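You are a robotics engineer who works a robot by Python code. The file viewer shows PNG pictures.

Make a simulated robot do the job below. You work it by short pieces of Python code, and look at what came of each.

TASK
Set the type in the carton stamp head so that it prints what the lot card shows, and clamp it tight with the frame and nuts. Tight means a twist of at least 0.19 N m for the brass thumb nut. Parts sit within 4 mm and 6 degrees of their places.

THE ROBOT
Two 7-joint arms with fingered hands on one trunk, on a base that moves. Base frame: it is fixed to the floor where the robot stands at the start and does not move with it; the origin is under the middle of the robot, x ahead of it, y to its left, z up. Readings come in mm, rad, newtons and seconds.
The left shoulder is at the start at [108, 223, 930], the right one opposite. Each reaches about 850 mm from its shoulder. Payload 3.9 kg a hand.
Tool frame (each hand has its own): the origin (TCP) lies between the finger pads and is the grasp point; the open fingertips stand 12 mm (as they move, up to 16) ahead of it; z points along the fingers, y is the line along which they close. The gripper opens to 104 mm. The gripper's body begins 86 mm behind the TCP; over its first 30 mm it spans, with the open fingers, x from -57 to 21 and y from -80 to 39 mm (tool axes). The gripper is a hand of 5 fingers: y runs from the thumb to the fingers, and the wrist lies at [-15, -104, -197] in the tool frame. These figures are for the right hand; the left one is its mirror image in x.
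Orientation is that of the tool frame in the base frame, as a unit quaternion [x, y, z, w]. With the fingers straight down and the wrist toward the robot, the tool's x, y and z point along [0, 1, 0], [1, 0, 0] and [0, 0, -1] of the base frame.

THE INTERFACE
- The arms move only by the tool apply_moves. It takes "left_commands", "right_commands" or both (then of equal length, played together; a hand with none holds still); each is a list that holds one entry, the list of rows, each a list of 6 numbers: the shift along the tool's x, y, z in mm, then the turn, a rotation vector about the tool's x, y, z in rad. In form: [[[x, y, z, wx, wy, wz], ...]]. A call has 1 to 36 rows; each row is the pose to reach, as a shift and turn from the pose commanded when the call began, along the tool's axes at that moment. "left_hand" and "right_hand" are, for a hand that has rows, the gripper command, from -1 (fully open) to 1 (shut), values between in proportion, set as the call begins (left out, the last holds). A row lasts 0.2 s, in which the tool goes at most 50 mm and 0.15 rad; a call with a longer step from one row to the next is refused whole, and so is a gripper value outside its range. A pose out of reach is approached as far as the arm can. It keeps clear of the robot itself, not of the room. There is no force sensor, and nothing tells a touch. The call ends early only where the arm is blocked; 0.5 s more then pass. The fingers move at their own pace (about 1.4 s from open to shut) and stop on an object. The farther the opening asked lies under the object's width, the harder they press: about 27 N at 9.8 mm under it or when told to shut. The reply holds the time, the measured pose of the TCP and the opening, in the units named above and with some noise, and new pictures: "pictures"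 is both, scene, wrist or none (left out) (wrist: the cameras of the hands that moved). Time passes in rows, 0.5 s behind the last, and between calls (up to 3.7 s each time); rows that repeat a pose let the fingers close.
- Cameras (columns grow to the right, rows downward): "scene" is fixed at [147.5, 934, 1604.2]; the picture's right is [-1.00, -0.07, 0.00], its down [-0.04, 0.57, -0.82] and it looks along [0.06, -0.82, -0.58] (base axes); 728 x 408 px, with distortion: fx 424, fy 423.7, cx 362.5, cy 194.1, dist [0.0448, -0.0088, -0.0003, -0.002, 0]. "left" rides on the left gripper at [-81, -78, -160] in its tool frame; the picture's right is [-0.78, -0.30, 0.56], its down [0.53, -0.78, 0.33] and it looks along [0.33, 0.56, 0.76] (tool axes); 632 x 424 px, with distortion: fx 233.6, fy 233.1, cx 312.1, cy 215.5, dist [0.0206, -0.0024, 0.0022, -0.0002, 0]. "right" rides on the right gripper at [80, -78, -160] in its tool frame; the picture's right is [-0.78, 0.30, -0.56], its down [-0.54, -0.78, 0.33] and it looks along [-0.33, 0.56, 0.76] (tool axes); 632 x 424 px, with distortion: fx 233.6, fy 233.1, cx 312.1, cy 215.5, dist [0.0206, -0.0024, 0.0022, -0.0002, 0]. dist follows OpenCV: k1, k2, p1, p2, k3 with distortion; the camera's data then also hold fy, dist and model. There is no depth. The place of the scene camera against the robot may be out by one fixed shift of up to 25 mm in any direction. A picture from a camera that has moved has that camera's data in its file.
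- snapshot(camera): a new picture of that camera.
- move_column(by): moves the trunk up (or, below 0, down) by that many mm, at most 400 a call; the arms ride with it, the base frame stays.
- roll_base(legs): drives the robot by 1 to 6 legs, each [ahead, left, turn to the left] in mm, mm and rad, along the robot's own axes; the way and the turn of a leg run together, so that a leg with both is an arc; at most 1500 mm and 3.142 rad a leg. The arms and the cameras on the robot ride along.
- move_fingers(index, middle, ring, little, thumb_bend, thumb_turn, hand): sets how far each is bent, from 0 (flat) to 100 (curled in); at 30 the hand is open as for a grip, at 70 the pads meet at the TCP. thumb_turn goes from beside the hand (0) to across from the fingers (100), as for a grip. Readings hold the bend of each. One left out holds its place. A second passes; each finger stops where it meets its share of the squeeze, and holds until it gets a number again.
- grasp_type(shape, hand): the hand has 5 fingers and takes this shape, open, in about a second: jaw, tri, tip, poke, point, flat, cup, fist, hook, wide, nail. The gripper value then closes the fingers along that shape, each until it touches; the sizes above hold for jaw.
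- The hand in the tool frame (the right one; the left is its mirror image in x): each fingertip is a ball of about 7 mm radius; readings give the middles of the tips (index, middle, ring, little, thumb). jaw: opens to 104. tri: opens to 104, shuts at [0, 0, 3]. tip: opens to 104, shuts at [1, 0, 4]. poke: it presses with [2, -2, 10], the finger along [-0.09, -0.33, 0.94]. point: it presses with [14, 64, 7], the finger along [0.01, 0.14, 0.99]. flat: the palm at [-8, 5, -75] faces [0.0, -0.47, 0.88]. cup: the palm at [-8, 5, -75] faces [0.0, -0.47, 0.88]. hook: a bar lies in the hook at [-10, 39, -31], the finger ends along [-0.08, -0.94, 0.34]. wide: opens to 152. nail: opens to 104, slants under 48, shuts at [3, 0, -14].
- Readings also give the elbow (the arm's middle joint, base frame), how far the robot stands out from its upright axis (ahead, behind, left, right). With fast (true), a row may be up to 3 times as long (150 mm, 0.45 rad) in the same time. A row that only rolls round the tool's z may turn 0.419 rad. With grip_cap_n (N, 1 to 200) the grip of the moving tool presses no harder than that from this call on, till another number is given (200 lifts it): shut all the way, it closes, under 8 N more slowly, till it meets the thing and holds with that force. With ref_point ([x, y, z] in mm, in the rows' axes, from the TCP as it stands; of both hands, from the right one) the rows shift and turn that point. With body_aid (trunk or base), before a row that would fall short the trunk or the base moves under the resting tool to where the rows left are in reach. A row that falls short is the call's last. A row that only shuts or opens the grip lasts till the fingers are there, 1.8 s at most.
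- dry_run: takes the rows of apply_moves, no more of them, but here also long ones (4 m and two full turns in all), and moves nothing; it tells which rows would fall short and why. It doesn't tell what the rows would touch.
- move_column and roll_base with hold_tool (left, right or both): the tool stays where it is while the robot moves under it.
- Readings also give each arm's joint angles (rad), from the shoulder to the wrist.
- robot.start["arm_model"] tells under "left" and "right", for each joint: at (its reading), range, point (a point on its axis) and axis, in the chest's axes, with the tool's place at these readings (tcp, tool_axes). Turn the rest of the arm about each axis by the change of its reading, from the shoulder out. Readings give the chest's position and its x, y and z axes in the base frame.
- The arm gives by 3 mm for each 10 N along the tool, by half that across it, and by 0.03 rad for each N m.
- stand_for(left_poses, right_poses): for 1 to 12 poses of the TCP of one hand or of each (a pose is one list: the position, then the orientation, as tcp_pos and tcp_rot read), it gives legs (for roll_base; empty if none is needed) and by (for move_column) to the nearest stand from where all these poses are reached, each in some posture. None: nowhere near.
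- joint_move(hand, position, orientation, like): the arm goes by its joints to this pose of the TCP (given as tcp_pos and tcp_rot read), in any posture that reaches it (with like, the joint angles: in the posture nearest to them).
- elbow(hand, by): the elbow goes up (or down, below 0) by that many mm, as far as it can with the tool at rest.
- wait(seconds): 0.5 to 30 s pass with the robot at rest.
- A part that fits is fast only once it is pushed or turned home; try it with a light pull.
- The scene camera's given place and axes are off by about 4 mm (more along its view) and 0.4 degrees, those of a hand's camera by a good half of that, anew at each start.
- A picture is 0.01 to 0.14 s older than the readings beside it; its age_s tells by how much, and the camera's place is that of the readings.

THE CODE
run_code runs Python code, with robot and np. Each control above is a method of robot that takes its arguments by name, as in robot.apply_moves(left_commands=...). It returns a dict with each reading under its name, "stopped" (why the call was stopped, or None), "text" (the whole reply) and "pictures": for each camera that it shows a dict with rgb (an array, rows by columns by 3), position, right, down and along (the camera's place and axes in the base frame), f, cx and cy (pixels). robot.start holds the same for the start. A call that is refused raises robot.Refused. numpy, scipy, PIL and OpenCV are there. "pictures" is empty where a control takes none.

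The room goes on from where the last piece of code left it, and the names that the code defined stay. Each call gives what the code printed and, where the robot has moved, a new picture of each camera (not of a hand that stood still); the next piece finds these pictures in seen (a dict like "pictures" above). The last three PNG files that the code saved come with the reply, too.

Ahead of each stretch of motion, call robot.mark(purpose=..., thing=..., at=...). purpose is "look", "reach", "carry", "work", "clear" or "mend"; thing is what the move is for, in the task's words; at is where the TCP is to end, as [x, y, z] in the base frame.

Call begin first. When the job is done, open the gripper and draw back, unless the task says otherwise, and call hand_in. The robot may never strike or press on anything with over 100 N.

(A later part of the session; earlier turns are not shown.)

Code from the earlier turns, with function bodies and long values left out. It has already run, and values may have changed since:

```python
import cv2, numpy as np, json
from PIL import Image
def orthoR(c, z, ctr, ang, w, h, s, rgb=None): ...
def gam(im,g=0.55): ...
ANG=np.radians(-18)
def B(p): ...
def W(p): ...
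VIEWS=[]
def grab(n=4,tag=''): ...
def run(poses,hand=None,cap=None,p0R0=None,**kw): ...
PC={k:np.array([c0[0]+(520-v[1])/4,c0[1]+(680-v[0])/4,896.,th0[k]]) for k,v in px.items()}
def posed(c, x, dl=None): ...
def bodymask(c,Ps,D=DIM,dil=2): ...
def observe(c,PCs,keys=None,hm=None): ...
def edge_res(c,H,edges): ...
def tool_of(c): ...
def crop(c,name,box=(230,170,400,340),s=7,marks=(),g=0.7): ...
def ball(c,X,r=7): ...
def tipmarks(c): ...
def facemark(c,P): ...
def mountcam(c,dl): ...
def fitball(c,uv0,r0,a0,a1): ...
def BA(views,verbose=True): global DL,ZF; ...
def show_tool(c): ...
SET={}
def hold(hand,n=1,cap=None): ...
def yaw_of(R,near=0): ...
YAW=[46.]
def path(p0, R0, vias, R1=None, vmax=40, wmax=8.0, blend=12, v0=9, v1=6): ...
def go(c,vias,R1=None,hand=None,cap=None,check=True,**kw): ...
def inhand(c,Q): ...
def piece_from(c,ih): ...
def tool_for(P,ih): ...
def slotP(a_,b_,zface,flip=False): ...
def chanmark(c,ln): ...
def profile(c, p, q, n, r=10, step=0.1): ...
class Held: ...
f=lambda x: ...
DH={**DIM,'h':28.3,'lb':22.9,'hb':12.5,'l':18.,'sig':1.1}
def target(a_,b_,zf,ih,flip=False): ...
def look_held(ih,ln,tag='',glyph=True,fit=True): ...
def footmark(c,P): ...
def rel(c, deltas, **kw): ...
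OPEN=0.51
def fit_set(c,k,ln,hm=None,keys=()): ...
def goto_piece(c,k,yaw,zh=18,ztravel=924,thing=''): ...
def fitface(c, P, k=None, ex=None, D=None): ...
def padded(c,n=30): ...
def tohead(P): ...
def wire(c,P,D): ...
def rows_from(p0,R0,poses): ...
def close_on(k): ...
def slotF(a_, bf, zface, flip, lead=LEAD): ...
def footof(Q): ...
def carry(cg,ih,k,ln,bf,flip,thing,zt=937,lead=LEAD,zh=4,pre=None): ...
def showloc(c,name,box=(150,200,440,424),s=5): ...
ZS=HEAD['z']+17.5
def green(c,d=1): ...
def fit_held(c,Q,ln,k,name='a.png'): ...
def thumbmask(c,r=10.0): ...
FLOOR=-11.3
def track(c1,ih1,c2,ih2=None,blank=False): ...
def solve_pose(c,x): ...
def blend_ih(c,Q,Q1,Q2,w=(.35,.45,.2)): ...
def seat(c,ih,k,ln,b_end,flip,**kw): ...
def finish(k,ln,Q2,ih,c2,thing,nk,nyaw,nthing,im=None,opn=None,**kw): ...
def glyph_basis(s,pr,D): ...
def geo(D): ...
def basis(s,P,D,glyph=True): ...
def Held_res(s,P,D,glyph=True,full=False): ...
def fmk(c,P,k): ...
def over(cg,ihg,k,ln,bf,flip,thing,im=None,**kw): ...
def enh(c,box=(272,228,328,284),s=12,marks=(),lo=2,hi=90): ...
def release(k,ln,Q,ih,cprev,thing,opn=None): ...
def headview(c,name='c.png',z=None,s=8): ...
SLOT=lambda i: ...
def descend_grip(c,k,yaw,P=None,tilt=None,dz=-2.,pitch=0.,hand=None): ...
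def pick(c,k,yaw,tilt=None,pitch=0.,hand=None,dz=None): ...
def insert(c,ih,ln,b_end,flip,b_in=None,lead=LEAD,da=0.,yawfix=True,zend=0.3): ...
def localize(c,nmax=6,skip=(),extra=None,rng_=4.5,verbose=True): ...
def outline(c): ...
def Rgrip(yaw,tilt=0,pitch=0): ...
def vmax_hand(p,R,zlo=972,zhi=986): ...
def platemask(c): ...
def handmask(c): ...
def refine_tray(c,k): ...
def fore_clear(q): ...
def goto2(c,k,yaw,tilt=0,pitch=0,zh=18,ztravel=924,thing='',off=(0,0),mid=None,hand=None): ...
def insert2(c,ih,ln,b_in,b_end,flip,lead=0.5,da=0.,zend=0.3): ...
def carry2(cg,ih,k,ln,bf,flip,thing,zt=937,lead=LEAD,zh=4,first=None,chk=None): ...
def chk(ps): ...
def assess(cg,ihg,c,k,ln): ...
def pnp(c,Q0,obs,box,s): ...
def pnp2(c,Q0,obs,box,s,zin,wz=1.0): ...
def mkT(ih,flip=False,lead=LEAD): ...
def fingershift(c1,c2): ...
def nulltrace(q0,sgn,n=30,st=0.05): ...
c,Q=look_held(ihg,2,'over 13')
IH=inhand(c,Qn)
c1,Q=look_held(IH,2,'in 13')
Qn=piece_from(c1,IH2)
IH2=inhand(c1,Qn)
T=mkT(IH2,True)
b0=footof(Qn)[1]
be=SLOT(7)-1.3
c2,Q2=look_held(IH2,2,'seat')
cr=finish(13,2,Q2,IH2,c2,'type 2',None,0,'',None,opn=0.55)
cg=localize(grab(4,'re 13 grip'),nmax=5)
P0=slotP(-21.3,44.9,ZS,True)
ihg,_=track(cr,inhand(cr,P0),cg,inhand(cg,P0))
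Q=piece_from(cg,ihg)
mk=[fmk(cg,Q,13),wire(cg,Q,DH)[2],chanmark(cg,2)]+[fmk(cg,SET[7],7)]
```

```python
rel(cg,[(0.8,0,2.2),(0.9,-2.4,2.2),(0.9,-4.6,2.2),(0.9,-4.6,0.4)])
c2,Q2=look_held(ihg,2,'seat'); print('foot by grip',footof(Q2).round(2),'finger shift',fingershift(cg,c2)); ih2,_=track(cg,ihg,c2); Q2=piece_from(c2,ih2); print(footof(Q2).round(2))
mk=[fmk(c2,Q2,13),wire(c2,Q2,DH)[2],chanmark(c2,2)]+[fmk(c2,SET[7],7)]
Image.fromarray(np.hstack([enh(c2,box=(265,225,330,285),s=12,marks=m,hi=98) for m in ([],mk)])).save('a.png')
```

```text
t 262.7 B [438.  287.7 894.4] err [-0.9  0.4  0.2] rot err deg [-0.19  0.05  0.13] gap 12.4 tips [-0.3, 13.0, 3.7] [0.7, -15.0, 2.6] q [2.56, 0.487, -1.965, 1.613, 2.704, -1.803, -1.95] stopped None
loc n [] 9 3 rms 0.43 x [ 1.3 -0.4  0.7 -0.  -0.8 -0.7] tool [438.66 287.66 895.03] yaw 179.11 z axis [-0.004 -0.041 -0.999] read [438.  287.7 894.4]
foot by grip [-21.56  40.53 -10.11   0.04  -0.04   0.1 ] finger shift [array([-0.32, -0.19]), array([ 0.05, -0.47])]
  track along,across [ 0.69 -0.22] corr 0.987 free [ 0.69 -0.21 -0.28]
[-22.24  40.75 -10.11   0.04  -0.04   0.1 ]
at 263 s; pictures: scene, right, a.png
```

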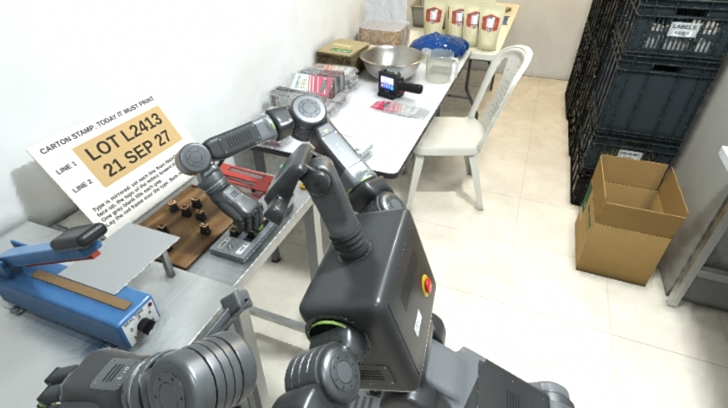

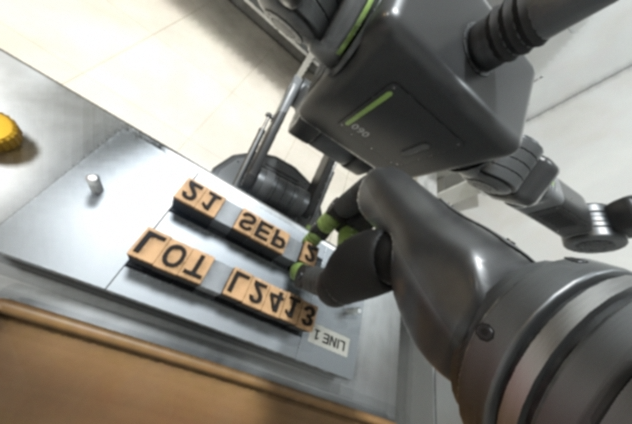

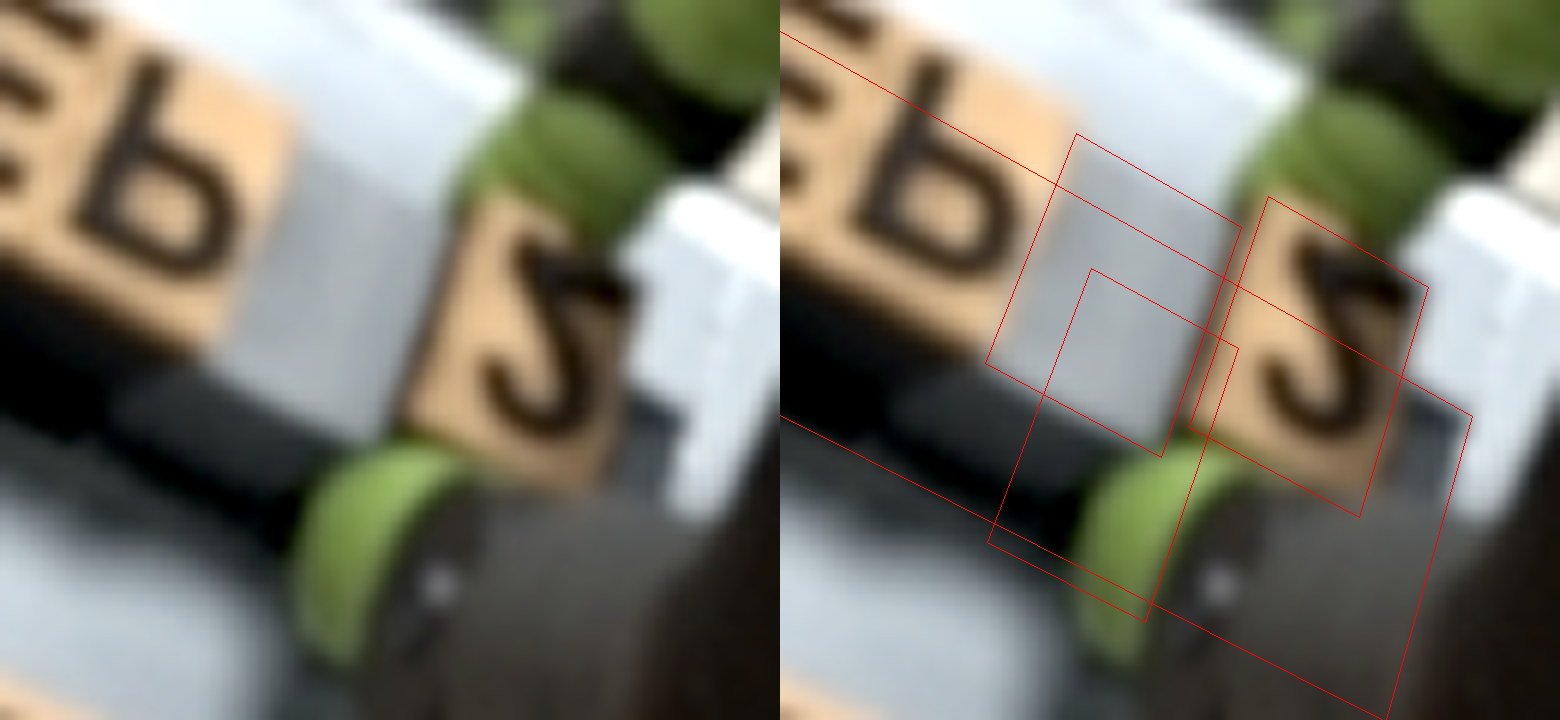

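```python
cr=finish(13,2,Q2,ih2,c2,'type 2',None,0,'',None,opn=0.55)
headview(cr,'c.png')
print(tohead(SET[13]))
```

```text
t 264.3 B [436.6 287.  894.4] err [-1.4 -0.8  0. ] rot err deg [ 0.16  0.02 -0.09] gap 21.5 tips [-0.5, 18.8, 3.8] [-0.8, -19.9, 3.9] q [2.559, 0.489, -1.965, 1.613, 2.702, -1.801, -1.951] stopped None
loc n [] 9 3 rms 0.42 x [ 1.3 -0.   0.6  0.2 -0.8 -1. ] tool [438.72 287.32 894.28] yaw 179.1 z axis [-0.003 -0.04  -0.999] read [436.6 287.  894.4]
  track along,across [0.02 1.3 ] corr 0.949 free [ 0.02  1.3  -0.64]
settled: by letter [-21.02  40.45]  by face [-22.    39.96] 2.1
[-21.021  40.453]
at 264 s; pictures: scene, right, a.png, c.png
```

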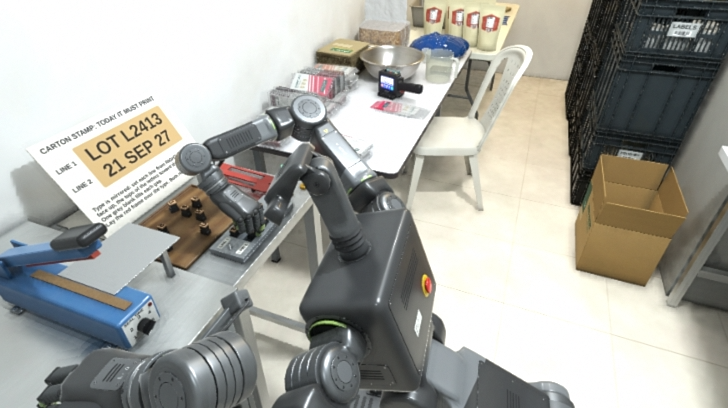

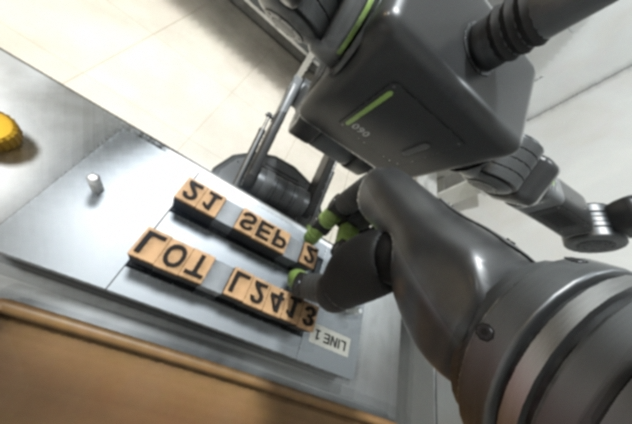

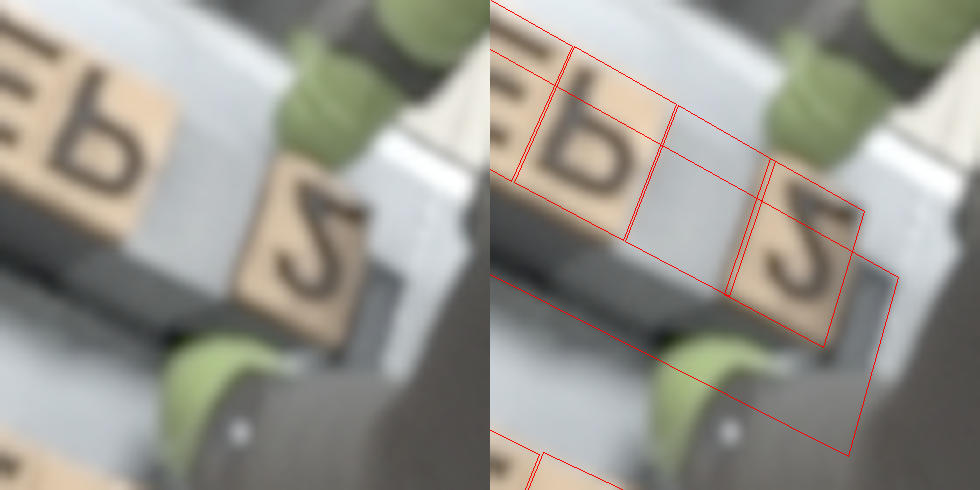

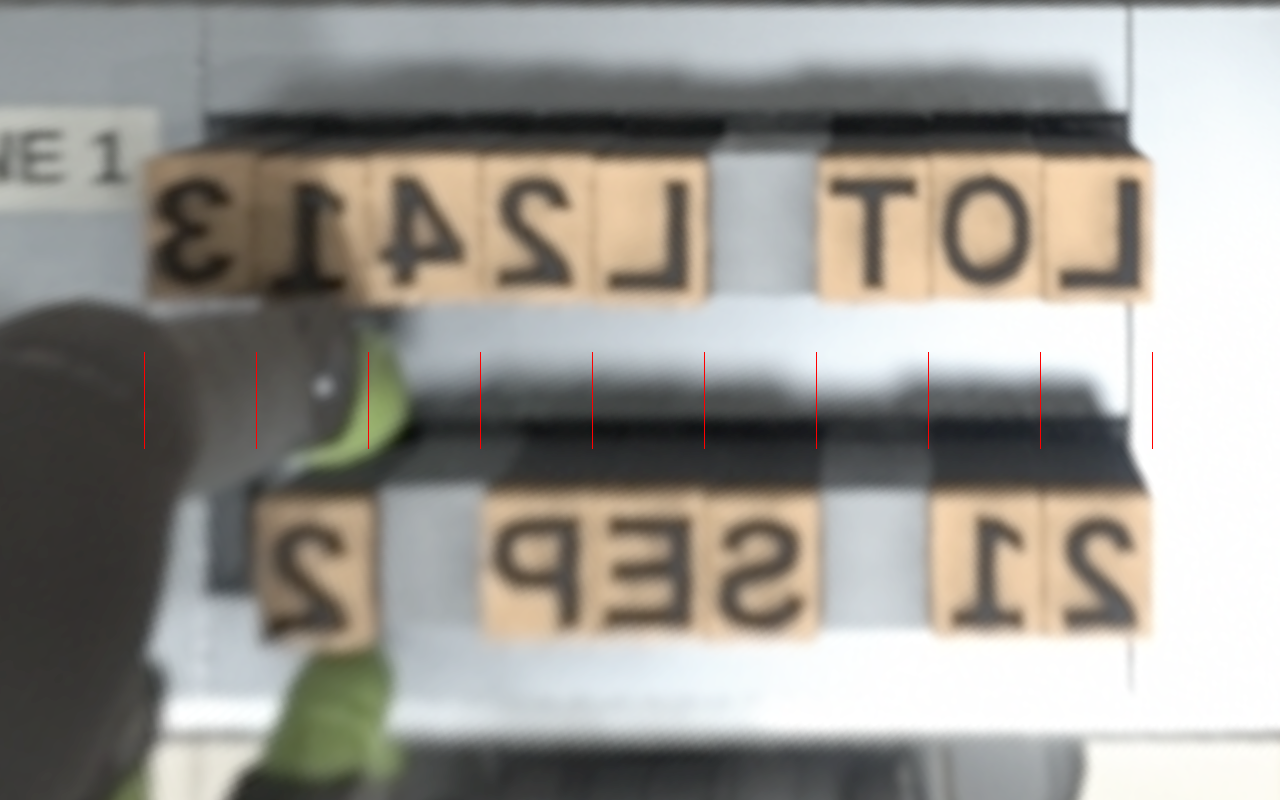

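```python
SET[13]=slotP(-21.7,40.8,ZS,True)
c=goto2(cr,4,65.2,0,0,thing='type 7',hand=OPEN if False else None)
Q=refine_tray(c,4)
crop(c,'b.png',box=(180,150,400,330),s=5,marks=tipmarks(c)+[fmk(c,PC[4],4)]); None
```

```text
t 269.0 B [704.9 267.1 912.4] err [-2.   1.1  2.1] rot err deg [-0.11  0.01  0.24] gap 21.1 tips [-0.5, 18.8, 3.8] [-0.3, -18.8, 4.0] q [2.407, 0.559, -1.922, 1.028, 2.332, -1.183, -0.641] stopped None
20 rows
loc n [16, 11, 10, 21, 9, 15] 0 0 rms 0.49 x [ 0.3 -0.3  1.2  1.2  0.3 -1.5] tool [705.04 265.99 911.13] yaw 65.35 z axis [-0.001 -0.002 -1.   ] read [704.9 267.1 912.4]
piece 4 [706.84 266.77 892.3   64.24] was [707.17 266.65 892.3   65.18] e 0.039
at 269 s; pictures: scene, right, b.png
```

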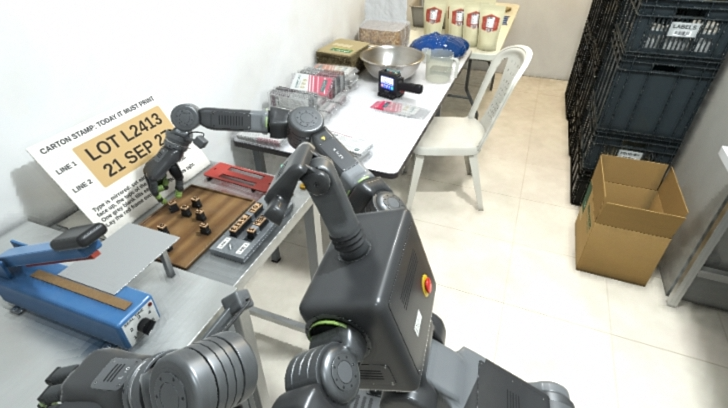

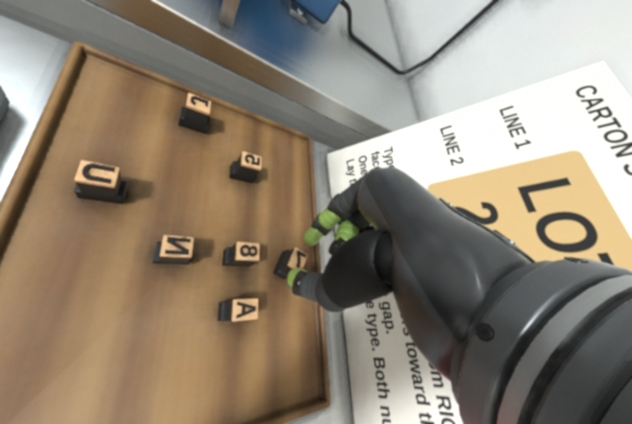

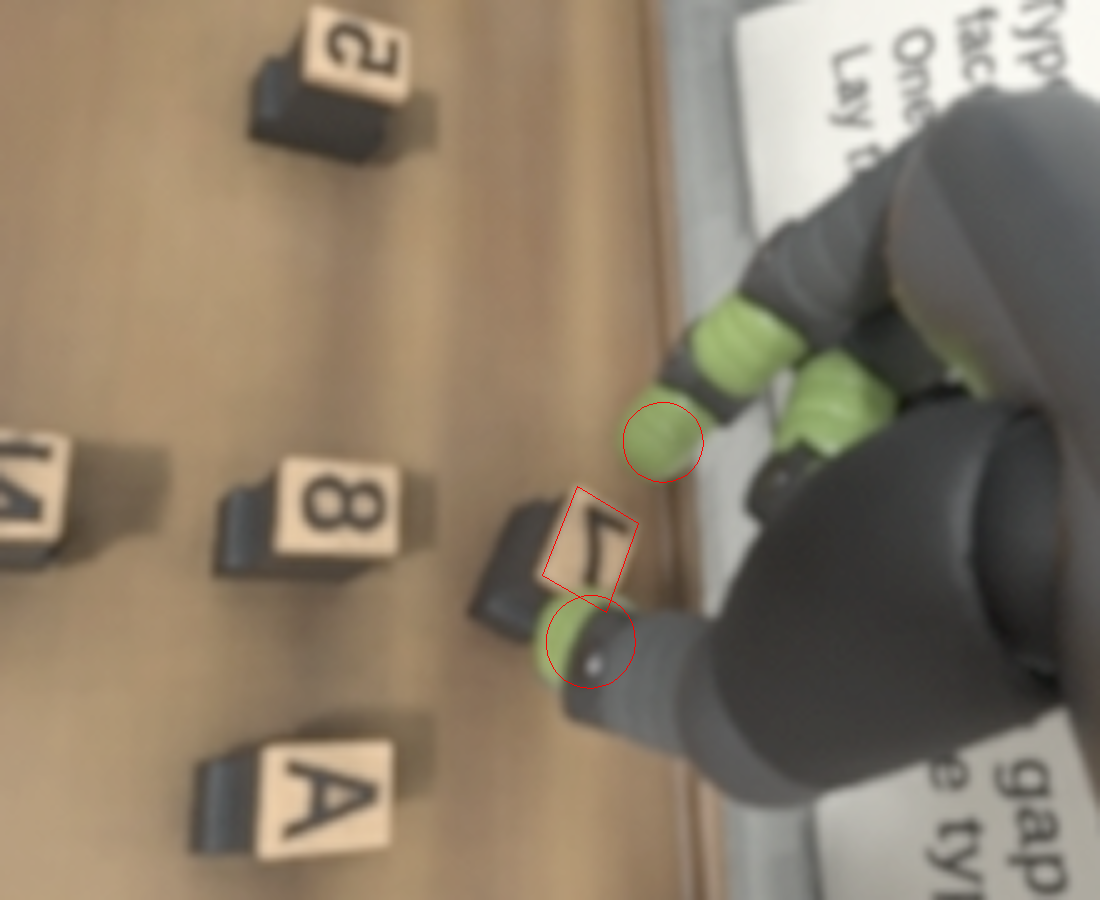

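```python
cg,ihg,im=pick(c,4,64.8,hand=0.51)
Image.fromarray(im).save('b.png')
c,Q=carry2(cg,ihg,4,2,60.0,False,'type 7',zh=4,lead=0.8)
IH,Q,Q1,Q2=assess(cg,ihg,c,4,2)
```

```text
piece 4 [706.84 266.77 892.3   64.24] was [707.17 266.65 892.3   65.18] e 0.039
t 270.2 B [707.2 266.2 890.8] err [ 0.5  0.1 -0. ] rot err deg [-0.21  0.24  0.02] gap 22.5 tips [0.7, 20.0, 3.7] [-0.2, -20.0, 3.0] q [2.377, 0.576, -1.92, 1.066, 2.307, -1.141, -0.628] stopped None
loc n [16, 11, 21, 9, 15] 0 0 rms 0.59 x [ 0.1 -1.5 -0.2 -1.2 -0.5 -2. ] tool [706.71 265.63 890.99] yaw 64.79 z axis [-0.002 -0.005 -1.   ] read [707.2 266.2 890.8]
off target (tool axes) [-0.19 -0.4  -0.19]
piece 4 [706.75 266.97 892.3   64.04] was [707.17 266.65 892.3   65.18] e 0.039
t 271.2 B [707.7 265.9 890.5] err [ 0.5 -0.3 -0.3] rot err deg [0. 0. 0.] gap 12.3 tips [0.2, 13.4, 3.3] [-0.3, -14.4, 2.5] q [2.377, 0.576, -1.92, 1.063, 2.307, -1.141, -0.63] stopped None
loc n [16, 11, 21, 9, 15] 0 0 rms 0.57 x [ 0.1 -1.6 -0.  -1.1 -0.4 -1.9] tool [707.23 265.34 890.74] yaw 64.79 z axis [-0.002 -0.006 -1.   ] read [707.7 265.9 890.5]
  track along,across [-0.03 -0.37] corr 0.985 free [-0.06 -0.39  1.22]
in hand [ 0.58  1.17 -1.57]
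t 274.6 B [437.3 309.1 907. ] err [-0.   2.1 -1.8] rot err deg [ 0.17 -0.29 -0.12] gap 11.5 tips [0.2, 13.4, 3.3] [-0.3, -14.4, 2.5] q [2.663, 0.656, -1.621, 2.278, 1.641, -1.607, 1.707] stopped None
15 rows
loc n [21, 15, 16, 9, 10] 10 5 rms 0.61 x [-0.7  1.2  0.9 -0.6 -0.9 -0.3] tool [436.37 309.36 908.11] yaw 0.13 z axis [-0.001 -0.014 -1.   ] read [437.3 309.1 907. ]
foot by grip [-21.81  62.41   3.29  -0.18   0.75  -0.29] want [-21.   60.    4.    0.    0.8  -0. ]
  track along,across [0.29 0.22] corr 0.962 free [ 0.32  0.23 -1.05]
foot tracked [-21.52  62.63   3.28  -0.18   0.75  -0.29]
foot fit3 [-22.42  63.48   3.28  -1.57   0.76  -0.27] e 0.0464  fit5 [-23.07  63.89   3.33  -3.02  -1.24   3.16] e 0.0426
at 275 s; pictures: scene, right, b.png, a.png
```

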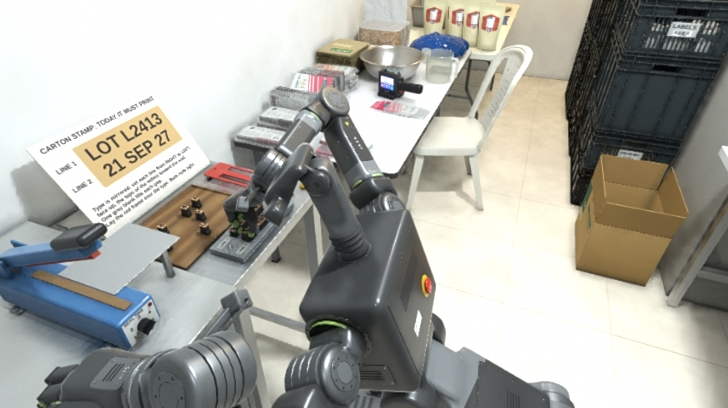

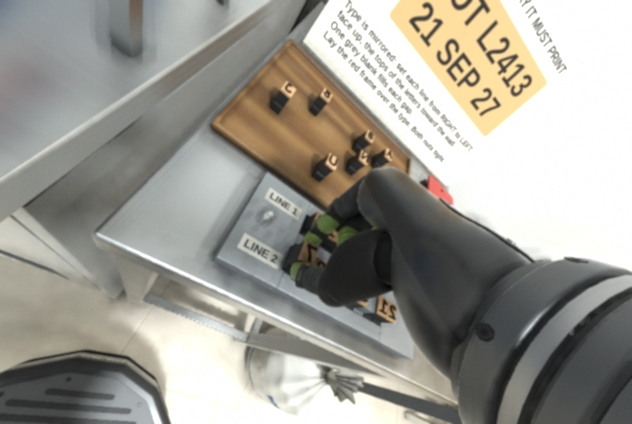

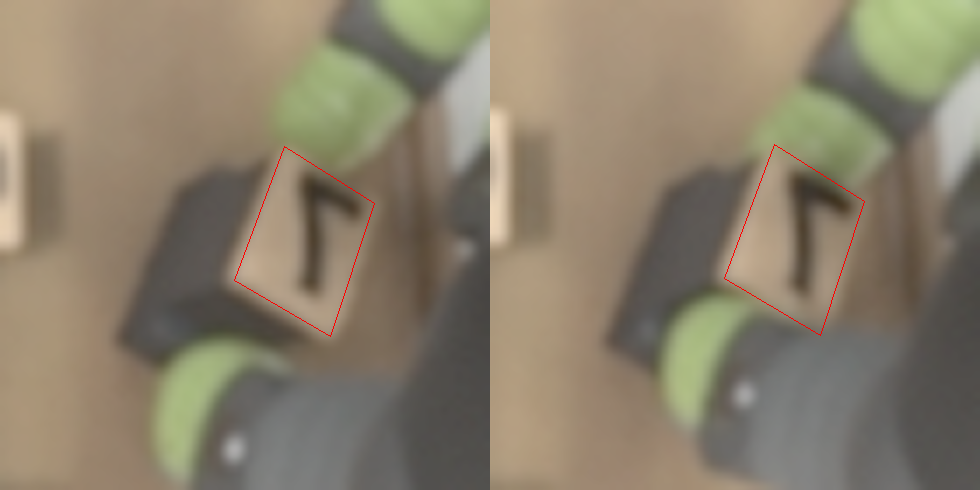

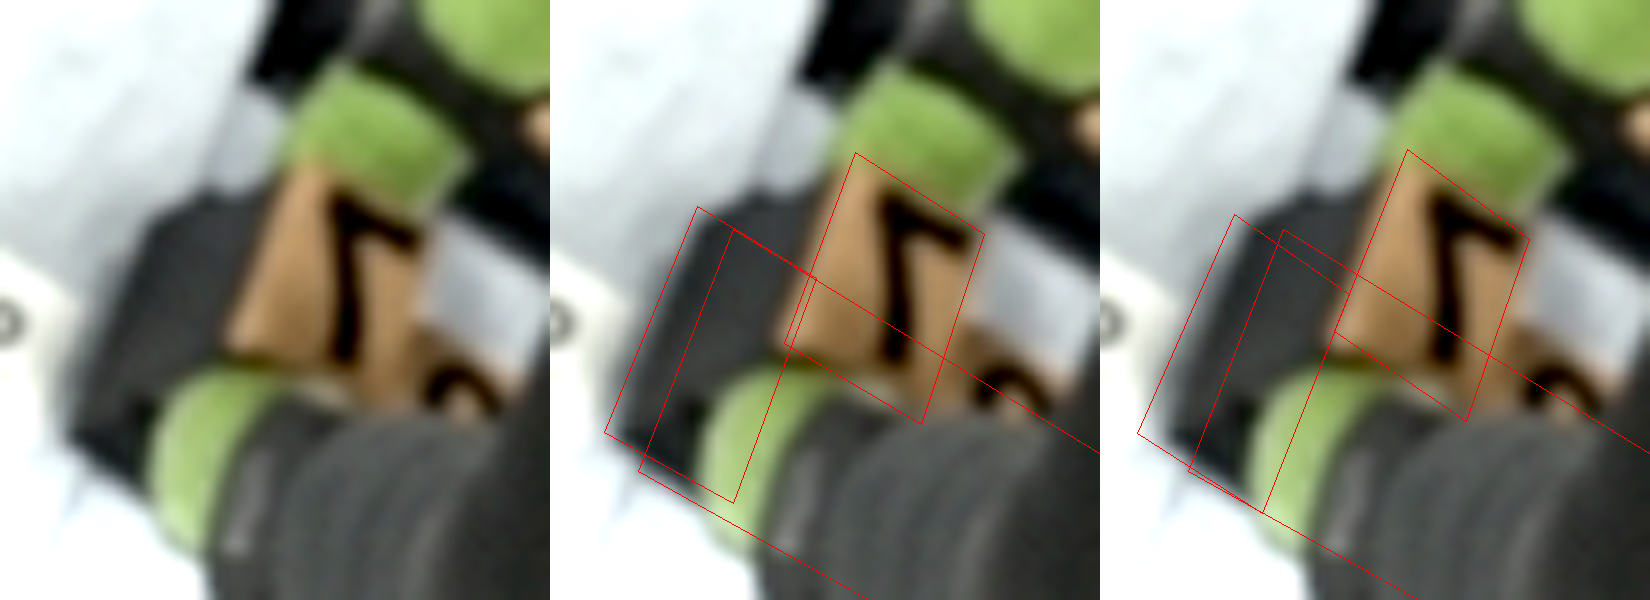

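```python
Qn=Q.copy(); Qn[0]-=0.7; Qn[1]-=0.1; Qn[3]-=0.5; IH=inhand(c,Qn); T=mkT(IH,False,0.6)
run([T(-21.3,59,2.6),T(-21,55.8,1.8)],p0R0=(c['tp'],c['tR'])); YAW[0]=0.
c1,Q=look_held(IH,2,'over gap'); print('foot by grip',footof(Q).round(2))
ih1,x=track(c,IH,c1)
Q1,Q2=fit_held(c1,Q,2,4,None)
mk=[fmk(c1,Q,4),wire(c1,Q,DH)[2],chanmark(c1,2)]+[fmk(c1,SET[13],13)]
Image.fromarray(np.hstack([enh(c1,box=(270,225,335,285),s=12,marks=m,hi=92) for m in ([],mk)])).save('a.png')
```

```text
t 275.4 B [438.8 300.1 905.1] err [ 1.1 -2.5 -1.5] rot err deg [ 0.01 -0.03  0.11] gap 11.5 tips [0.2, 13.4, 3.3] [-0.3, -14.4, 2.5] q [2.655, 0.688, -1.621, 2.288, 1.634, -1.6, 1.676] stopped None
loc n [21, 15, 16, 9, 10] 11 6 rms 0.59 x [ 0.1  0.3  0.4 -0.7 -0.5 -1. ] tool [438.1  302.07 906.44] yaw 0.88 z axis [-0.005 -0.013 -1.   ] read [438.8 300.1 905.1]
foot by grip [-20.65  55.25   1.61   0.08   0.71  -0.06]
  track along,across [-0.02 -0.04] corr 0.997 free [-0.03 -0.05  0.38]
foot fit3 [-20.19  55.41   1.61  -0.13   0.71  -0.06] e 0.0323  fit5 [-20.32  54.62   1.64   0.55   2.5    1.48] e 0.0303
at 275 s; pictures: scene, right, a.png
```

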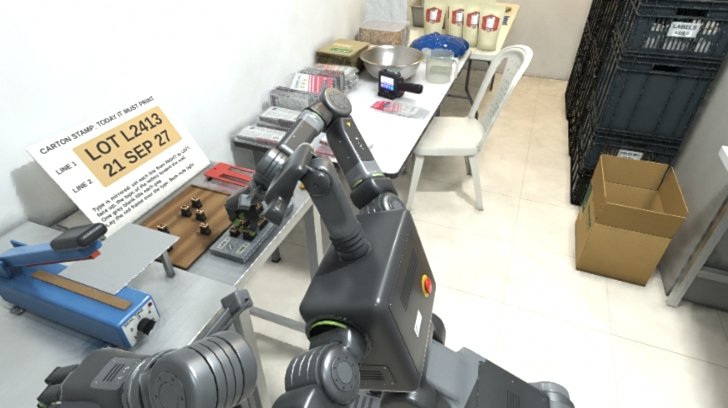

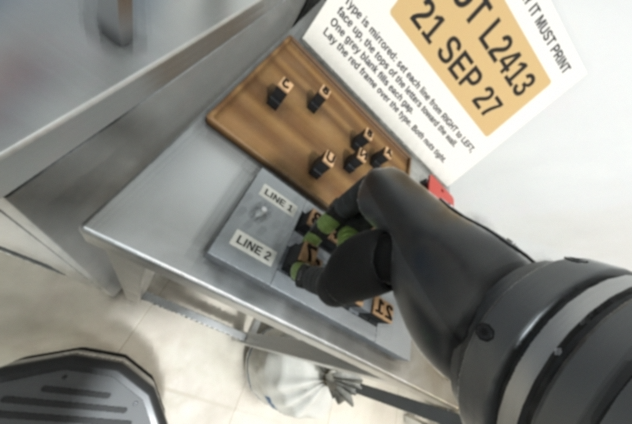

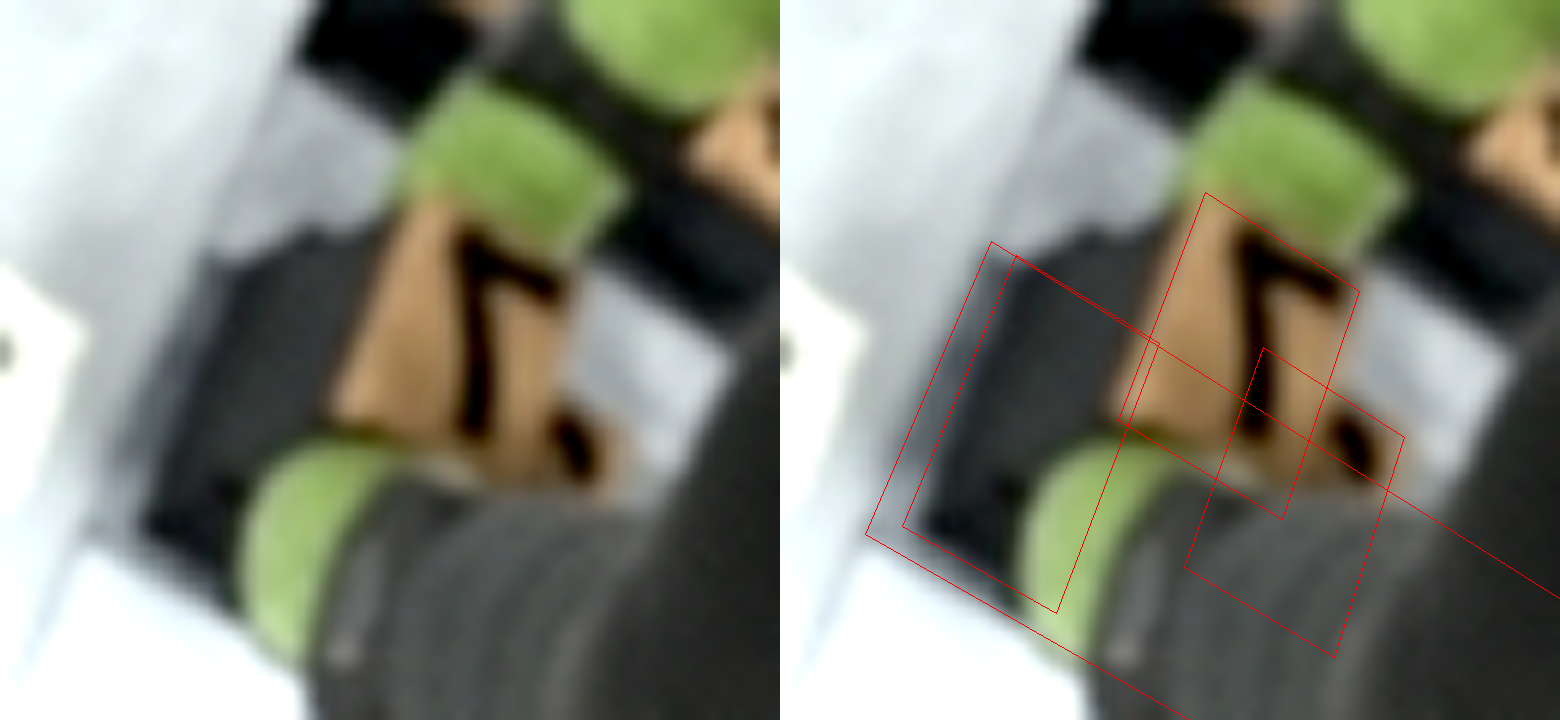

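```python
Qn=Q.copy(); Qn[0]+=0.15; Qn[1]-=0.2; IH=inhand(c1,Qn); T=mkT(IH,False,0.5)
run([T(-21,55.6,1.2),T(-21,55.6,0),T(-21,55.6,-3.2)],p0R0=(c1['tp'],c1['tR']))
c2,Q2=look_held(IH,2,'in 4'); fs=fingershift(c1,c2); print('foot by grip',footof(Q2).round(2),fs); _,x=track(c1,IH,c2)
if np.hypot(*x[:2])<0.6 and footof(Q2)[2]<-2.3:
    run([T(-21,55.5,-7),T(-21,55.3,FLOOR+0.5)],p0R0=(c2['tp'],c2['tR']))
    c2,Q2=look_held(IH,2,'seat'); print('foot by grip',footof(Q2).round(2),fingershift(c1,c2)); track(c1,IH,c2)
mk=[fmk(c2,Q2,4),wire(c2,Q2,DH)[2],chanmark(c2,2)]+[fmk(c2,SET[13],13)]
Image.fromarray(np.hstack([enh(c2,box=(270,225,335,285),s=12,marks=m,hi=92) for m in ([],mk)])).save('a.png')
```

```text
t 276.3 B [438.9 302.8 902.5] err [1.3 0.2 0.9] rot err deg [0.21 0.18 0.2 ] gap 11.4 tips [0.2, 13.4, 3.3] [-0.3, -14.4, 2.5] q [2.646, 0.689, -1.623, 2.297, 1.627, -1.593, 1.688] stopped None
loc n [21, 15, 16, 9, 10] 8 3 rms 0.67 x [ 0.2  1.7  1.  -0.8 -0.7 -0.3] tool [437.24 303.18 901.88] yaw 0.86 z axis [-0.009 -0.006 -1.   ] read [438.9 302.8 902.5]
foot by grip [-21.48  56.37  -2.95   0.06   0.29   0.21] [array([-0.1,  0.1]), array([ 0.05, -0.11])]
  track along,across [0.03 0.05] corr 0.997 free [0.03 0.05 0.2 ]
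t 277.2 B [437.9 303.2 895.3] err [0.3 1.  1.3] rot err deg [0.23 0.02 0.2 ] gap 11.4 tips [0.2, 13.4, 3.3] [-0.3, -14.4, 2.5] q [2.63, 0.693, -1.634, 2.314, 1.606, -1.587, 1.702] stopped None
loc n [21, 15, 9, 10] 8 3 rms 0.73 x [-0.9  1.2 -0.3 -0.4 -0.6 -2.1] tool [437.51 302.59 894.12] yaw 0.86 z axis [-0.009 -0.006 -1.   ] read [437.9 303.2 895.3]
foot by grip [-21.21  55.76 -10.71   0.05   0.32   0.21] [array([-0.08,  0.2 ]), array([0.02, 0.05])]
  track along,across [0.13 0.03] corr 0.993 free [0.12 0.03 0.12]
at 277 s; pictures: scene, right, a.png
```

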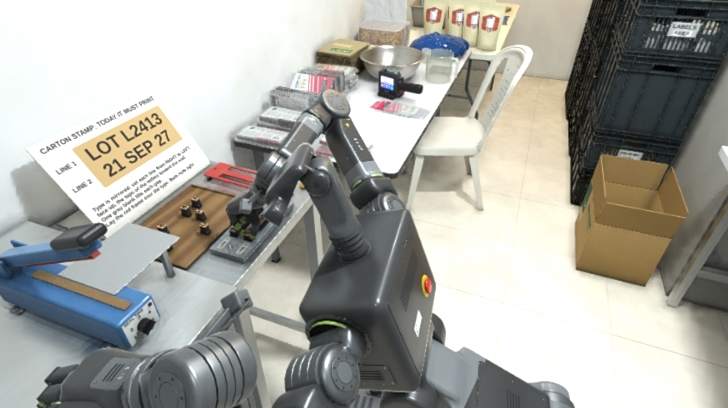

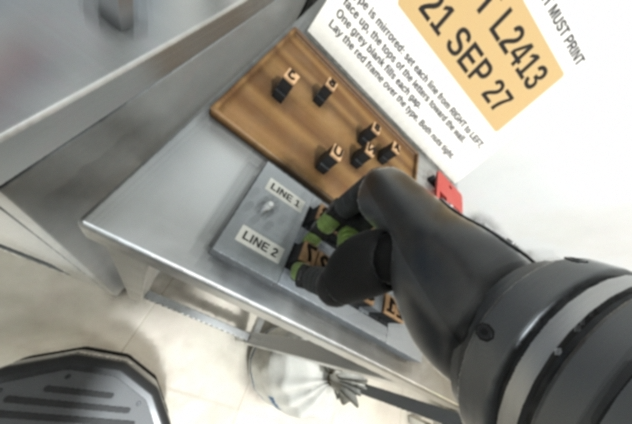

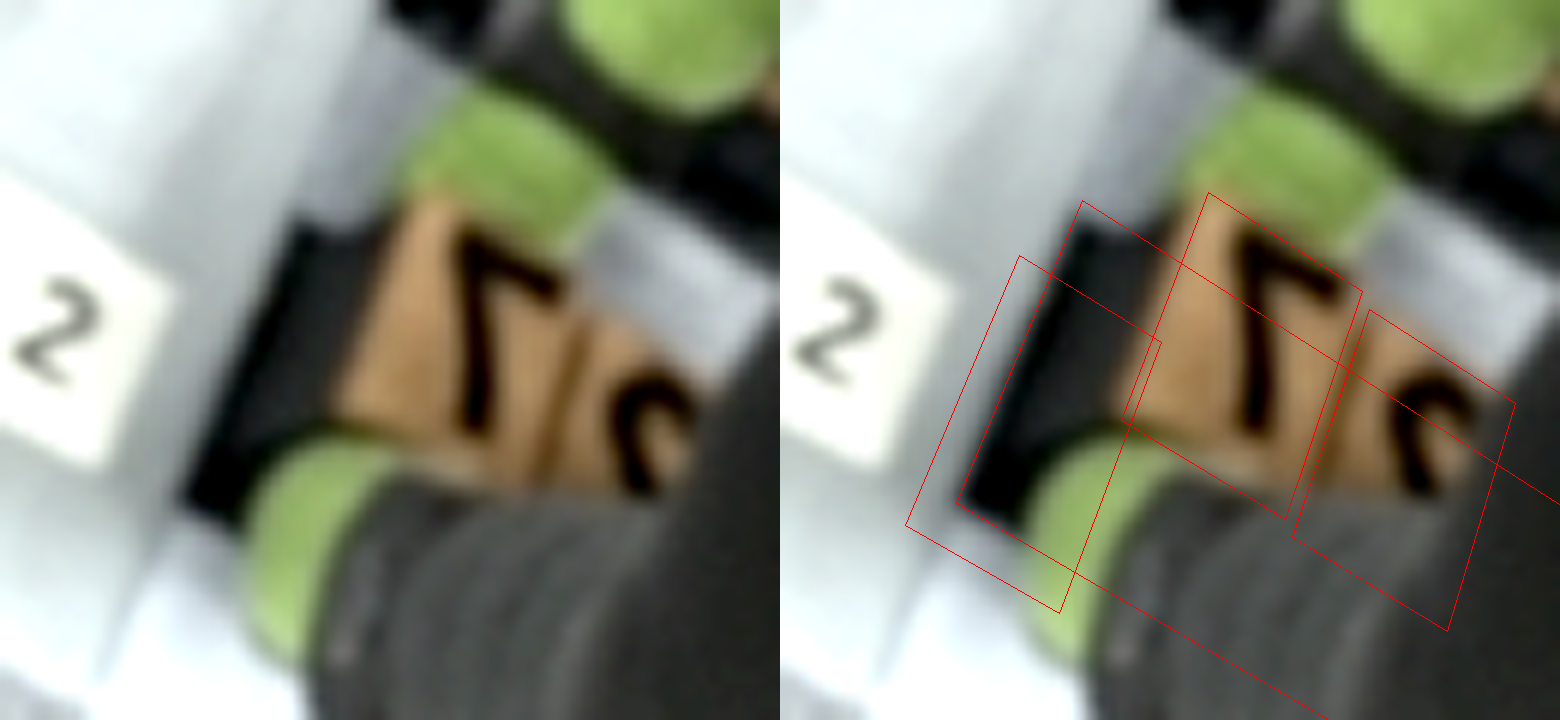

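```python
cr=finish(4,2,Q2,IH,c2,'type 7',None,0,'',None,opn=0.56)
SET[4]=slotP(-21,55.3,ZS,False)
def redness(c):
    a_=c['rgb'].astype(float); return (a_[...,0]>1.7*a_[...,1])&(a_[...,0]>1.6*a_[...,2])&(a_[...,0]>70)
L=[]
for i,v in enumerate(VIEWS):
    if 'tp' in v:
        n=redness(v).sum()
        if n>5000: L.append(i); print(i,v['tag'],n,B(v['position']).round(),round(yaw_of(v['tR'],80)),len(v.get('obs',[])),len(v.get('edges',[])))
```

```text
t 278.8 B [438.6 299.7 893.4] err [ 0.6 -3.5 -1.9] rot err deg [-0.57 -0.01  0.  ] gap 23.6 tips [0.5, 19.3, 4.1] [-0.3, -20.7, 2.9] q [2.632, 0.688, -1.635, 2.313, 1.604, -1.592, 1.702] stopped None
loc n [21, 15, 9] 8 3 rms 0.74 x [-0.6  1.4  0.3 -0.4 -0.7 -2.4] tool [437.77 302.02 893.78] yaw 0.85 z axis [-0.007 -0.016 -1.   ] read [438.6 299.7 893.4]
  track along,across [-0.67 -1.42] corr 0.991 free [-0.66 -1.41 -0.55]
settled: by letter [-21.67  55.35]  by face [-20.84  56.32] 1.9
4 hover L 6521 [ 478.  220. 1083.] 46 15 37
5 at L 6055 [ 478.  217. 1051.] 46 7 33
6 grip L 6015 [ 478.  218. 1051.] 46 7 33
14 over 22 13699 [ 522.  126. 1071.] 180 0 28
15 seat 15946 [ 521.  120. 1058.] 181 0 23
16 rel 22 16066 [ 521.  120. 1058.] 181 0 21
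47 hover 6 22410 [ 613.   97. 1070.] 81 6 11
48 at 6 24074 [ 611.   85. 1038.] 81 6 8
49 grip 6 24225 [ 611.   85. 1038.] 81 6 8
62 over 1 6260 [ 570.  179. 1063.] 180 0 7
63 seat 7605 [ 573.  175. 1049.] 180 0 5
64 rel 1 7734 [ 573.  175. 1049.] 180 0 4
65 hover 5 6708 [ 617.  134. 1069.] 82 5 10
66 at 5 6680 [ 617.  136. 1049.] 81 4 5
67 grip 5 6620 [ 617.  136. 1048.] 81 5 5
83 hover 17 27403 [ 628.   80. 1075.] 150 2 8
84 at 17 31710 [ 624.   81. 1055.] 149 2 9
85 grip 17 31662 [ 624.   81. 1055.] 149 2 10
at 279 s; pictures: scene, right, a.png
```

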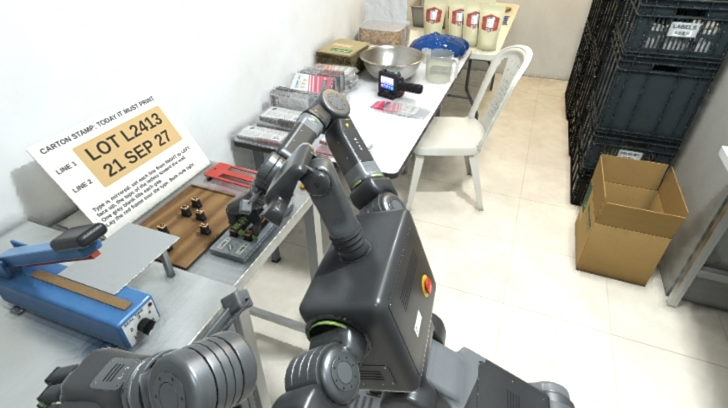

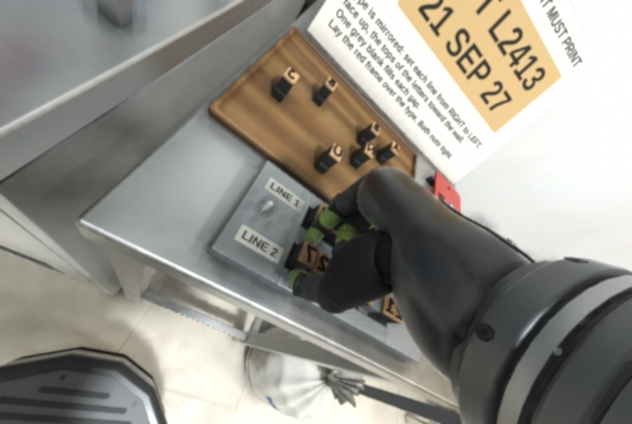

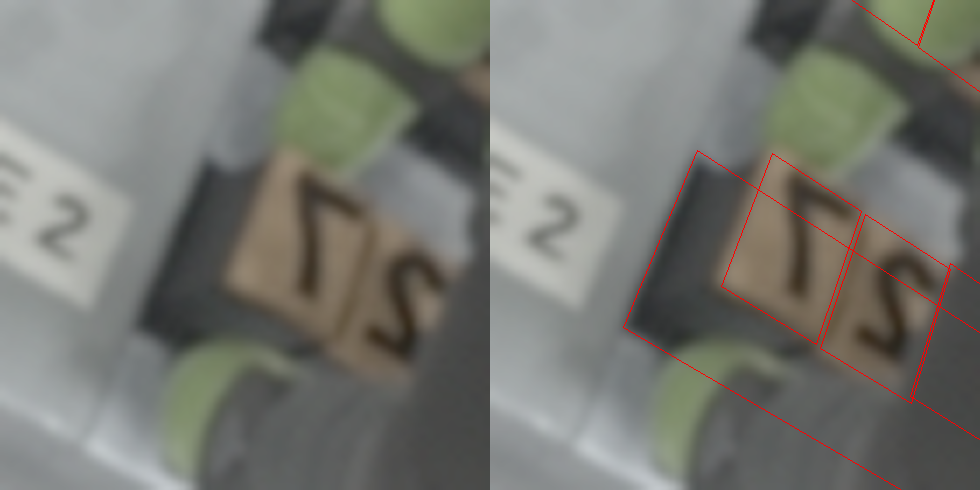

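```python
ims=[cv2.resize(gam(VIEWS[i]['rgb'],.8),None,fx=1.5,fy=1.5,interpolation=cv2.INTER_CUBIC) for i in (15,48,83,4)]
Image.fromarray(np.vstack([np.hstack(ims[:2]),np.hstack(ims[2:])])).save('a.png')
ims=[orthoR(VIEWS[i],877,W([600,65,877]),ANG,130,400,3) for i in (15,48,83,84,4)]
Image.fromarray(gam(np.hstack(ims),.8)).save('b.png')
```

```text
at 279 s; pictures: a.png, b.png
```

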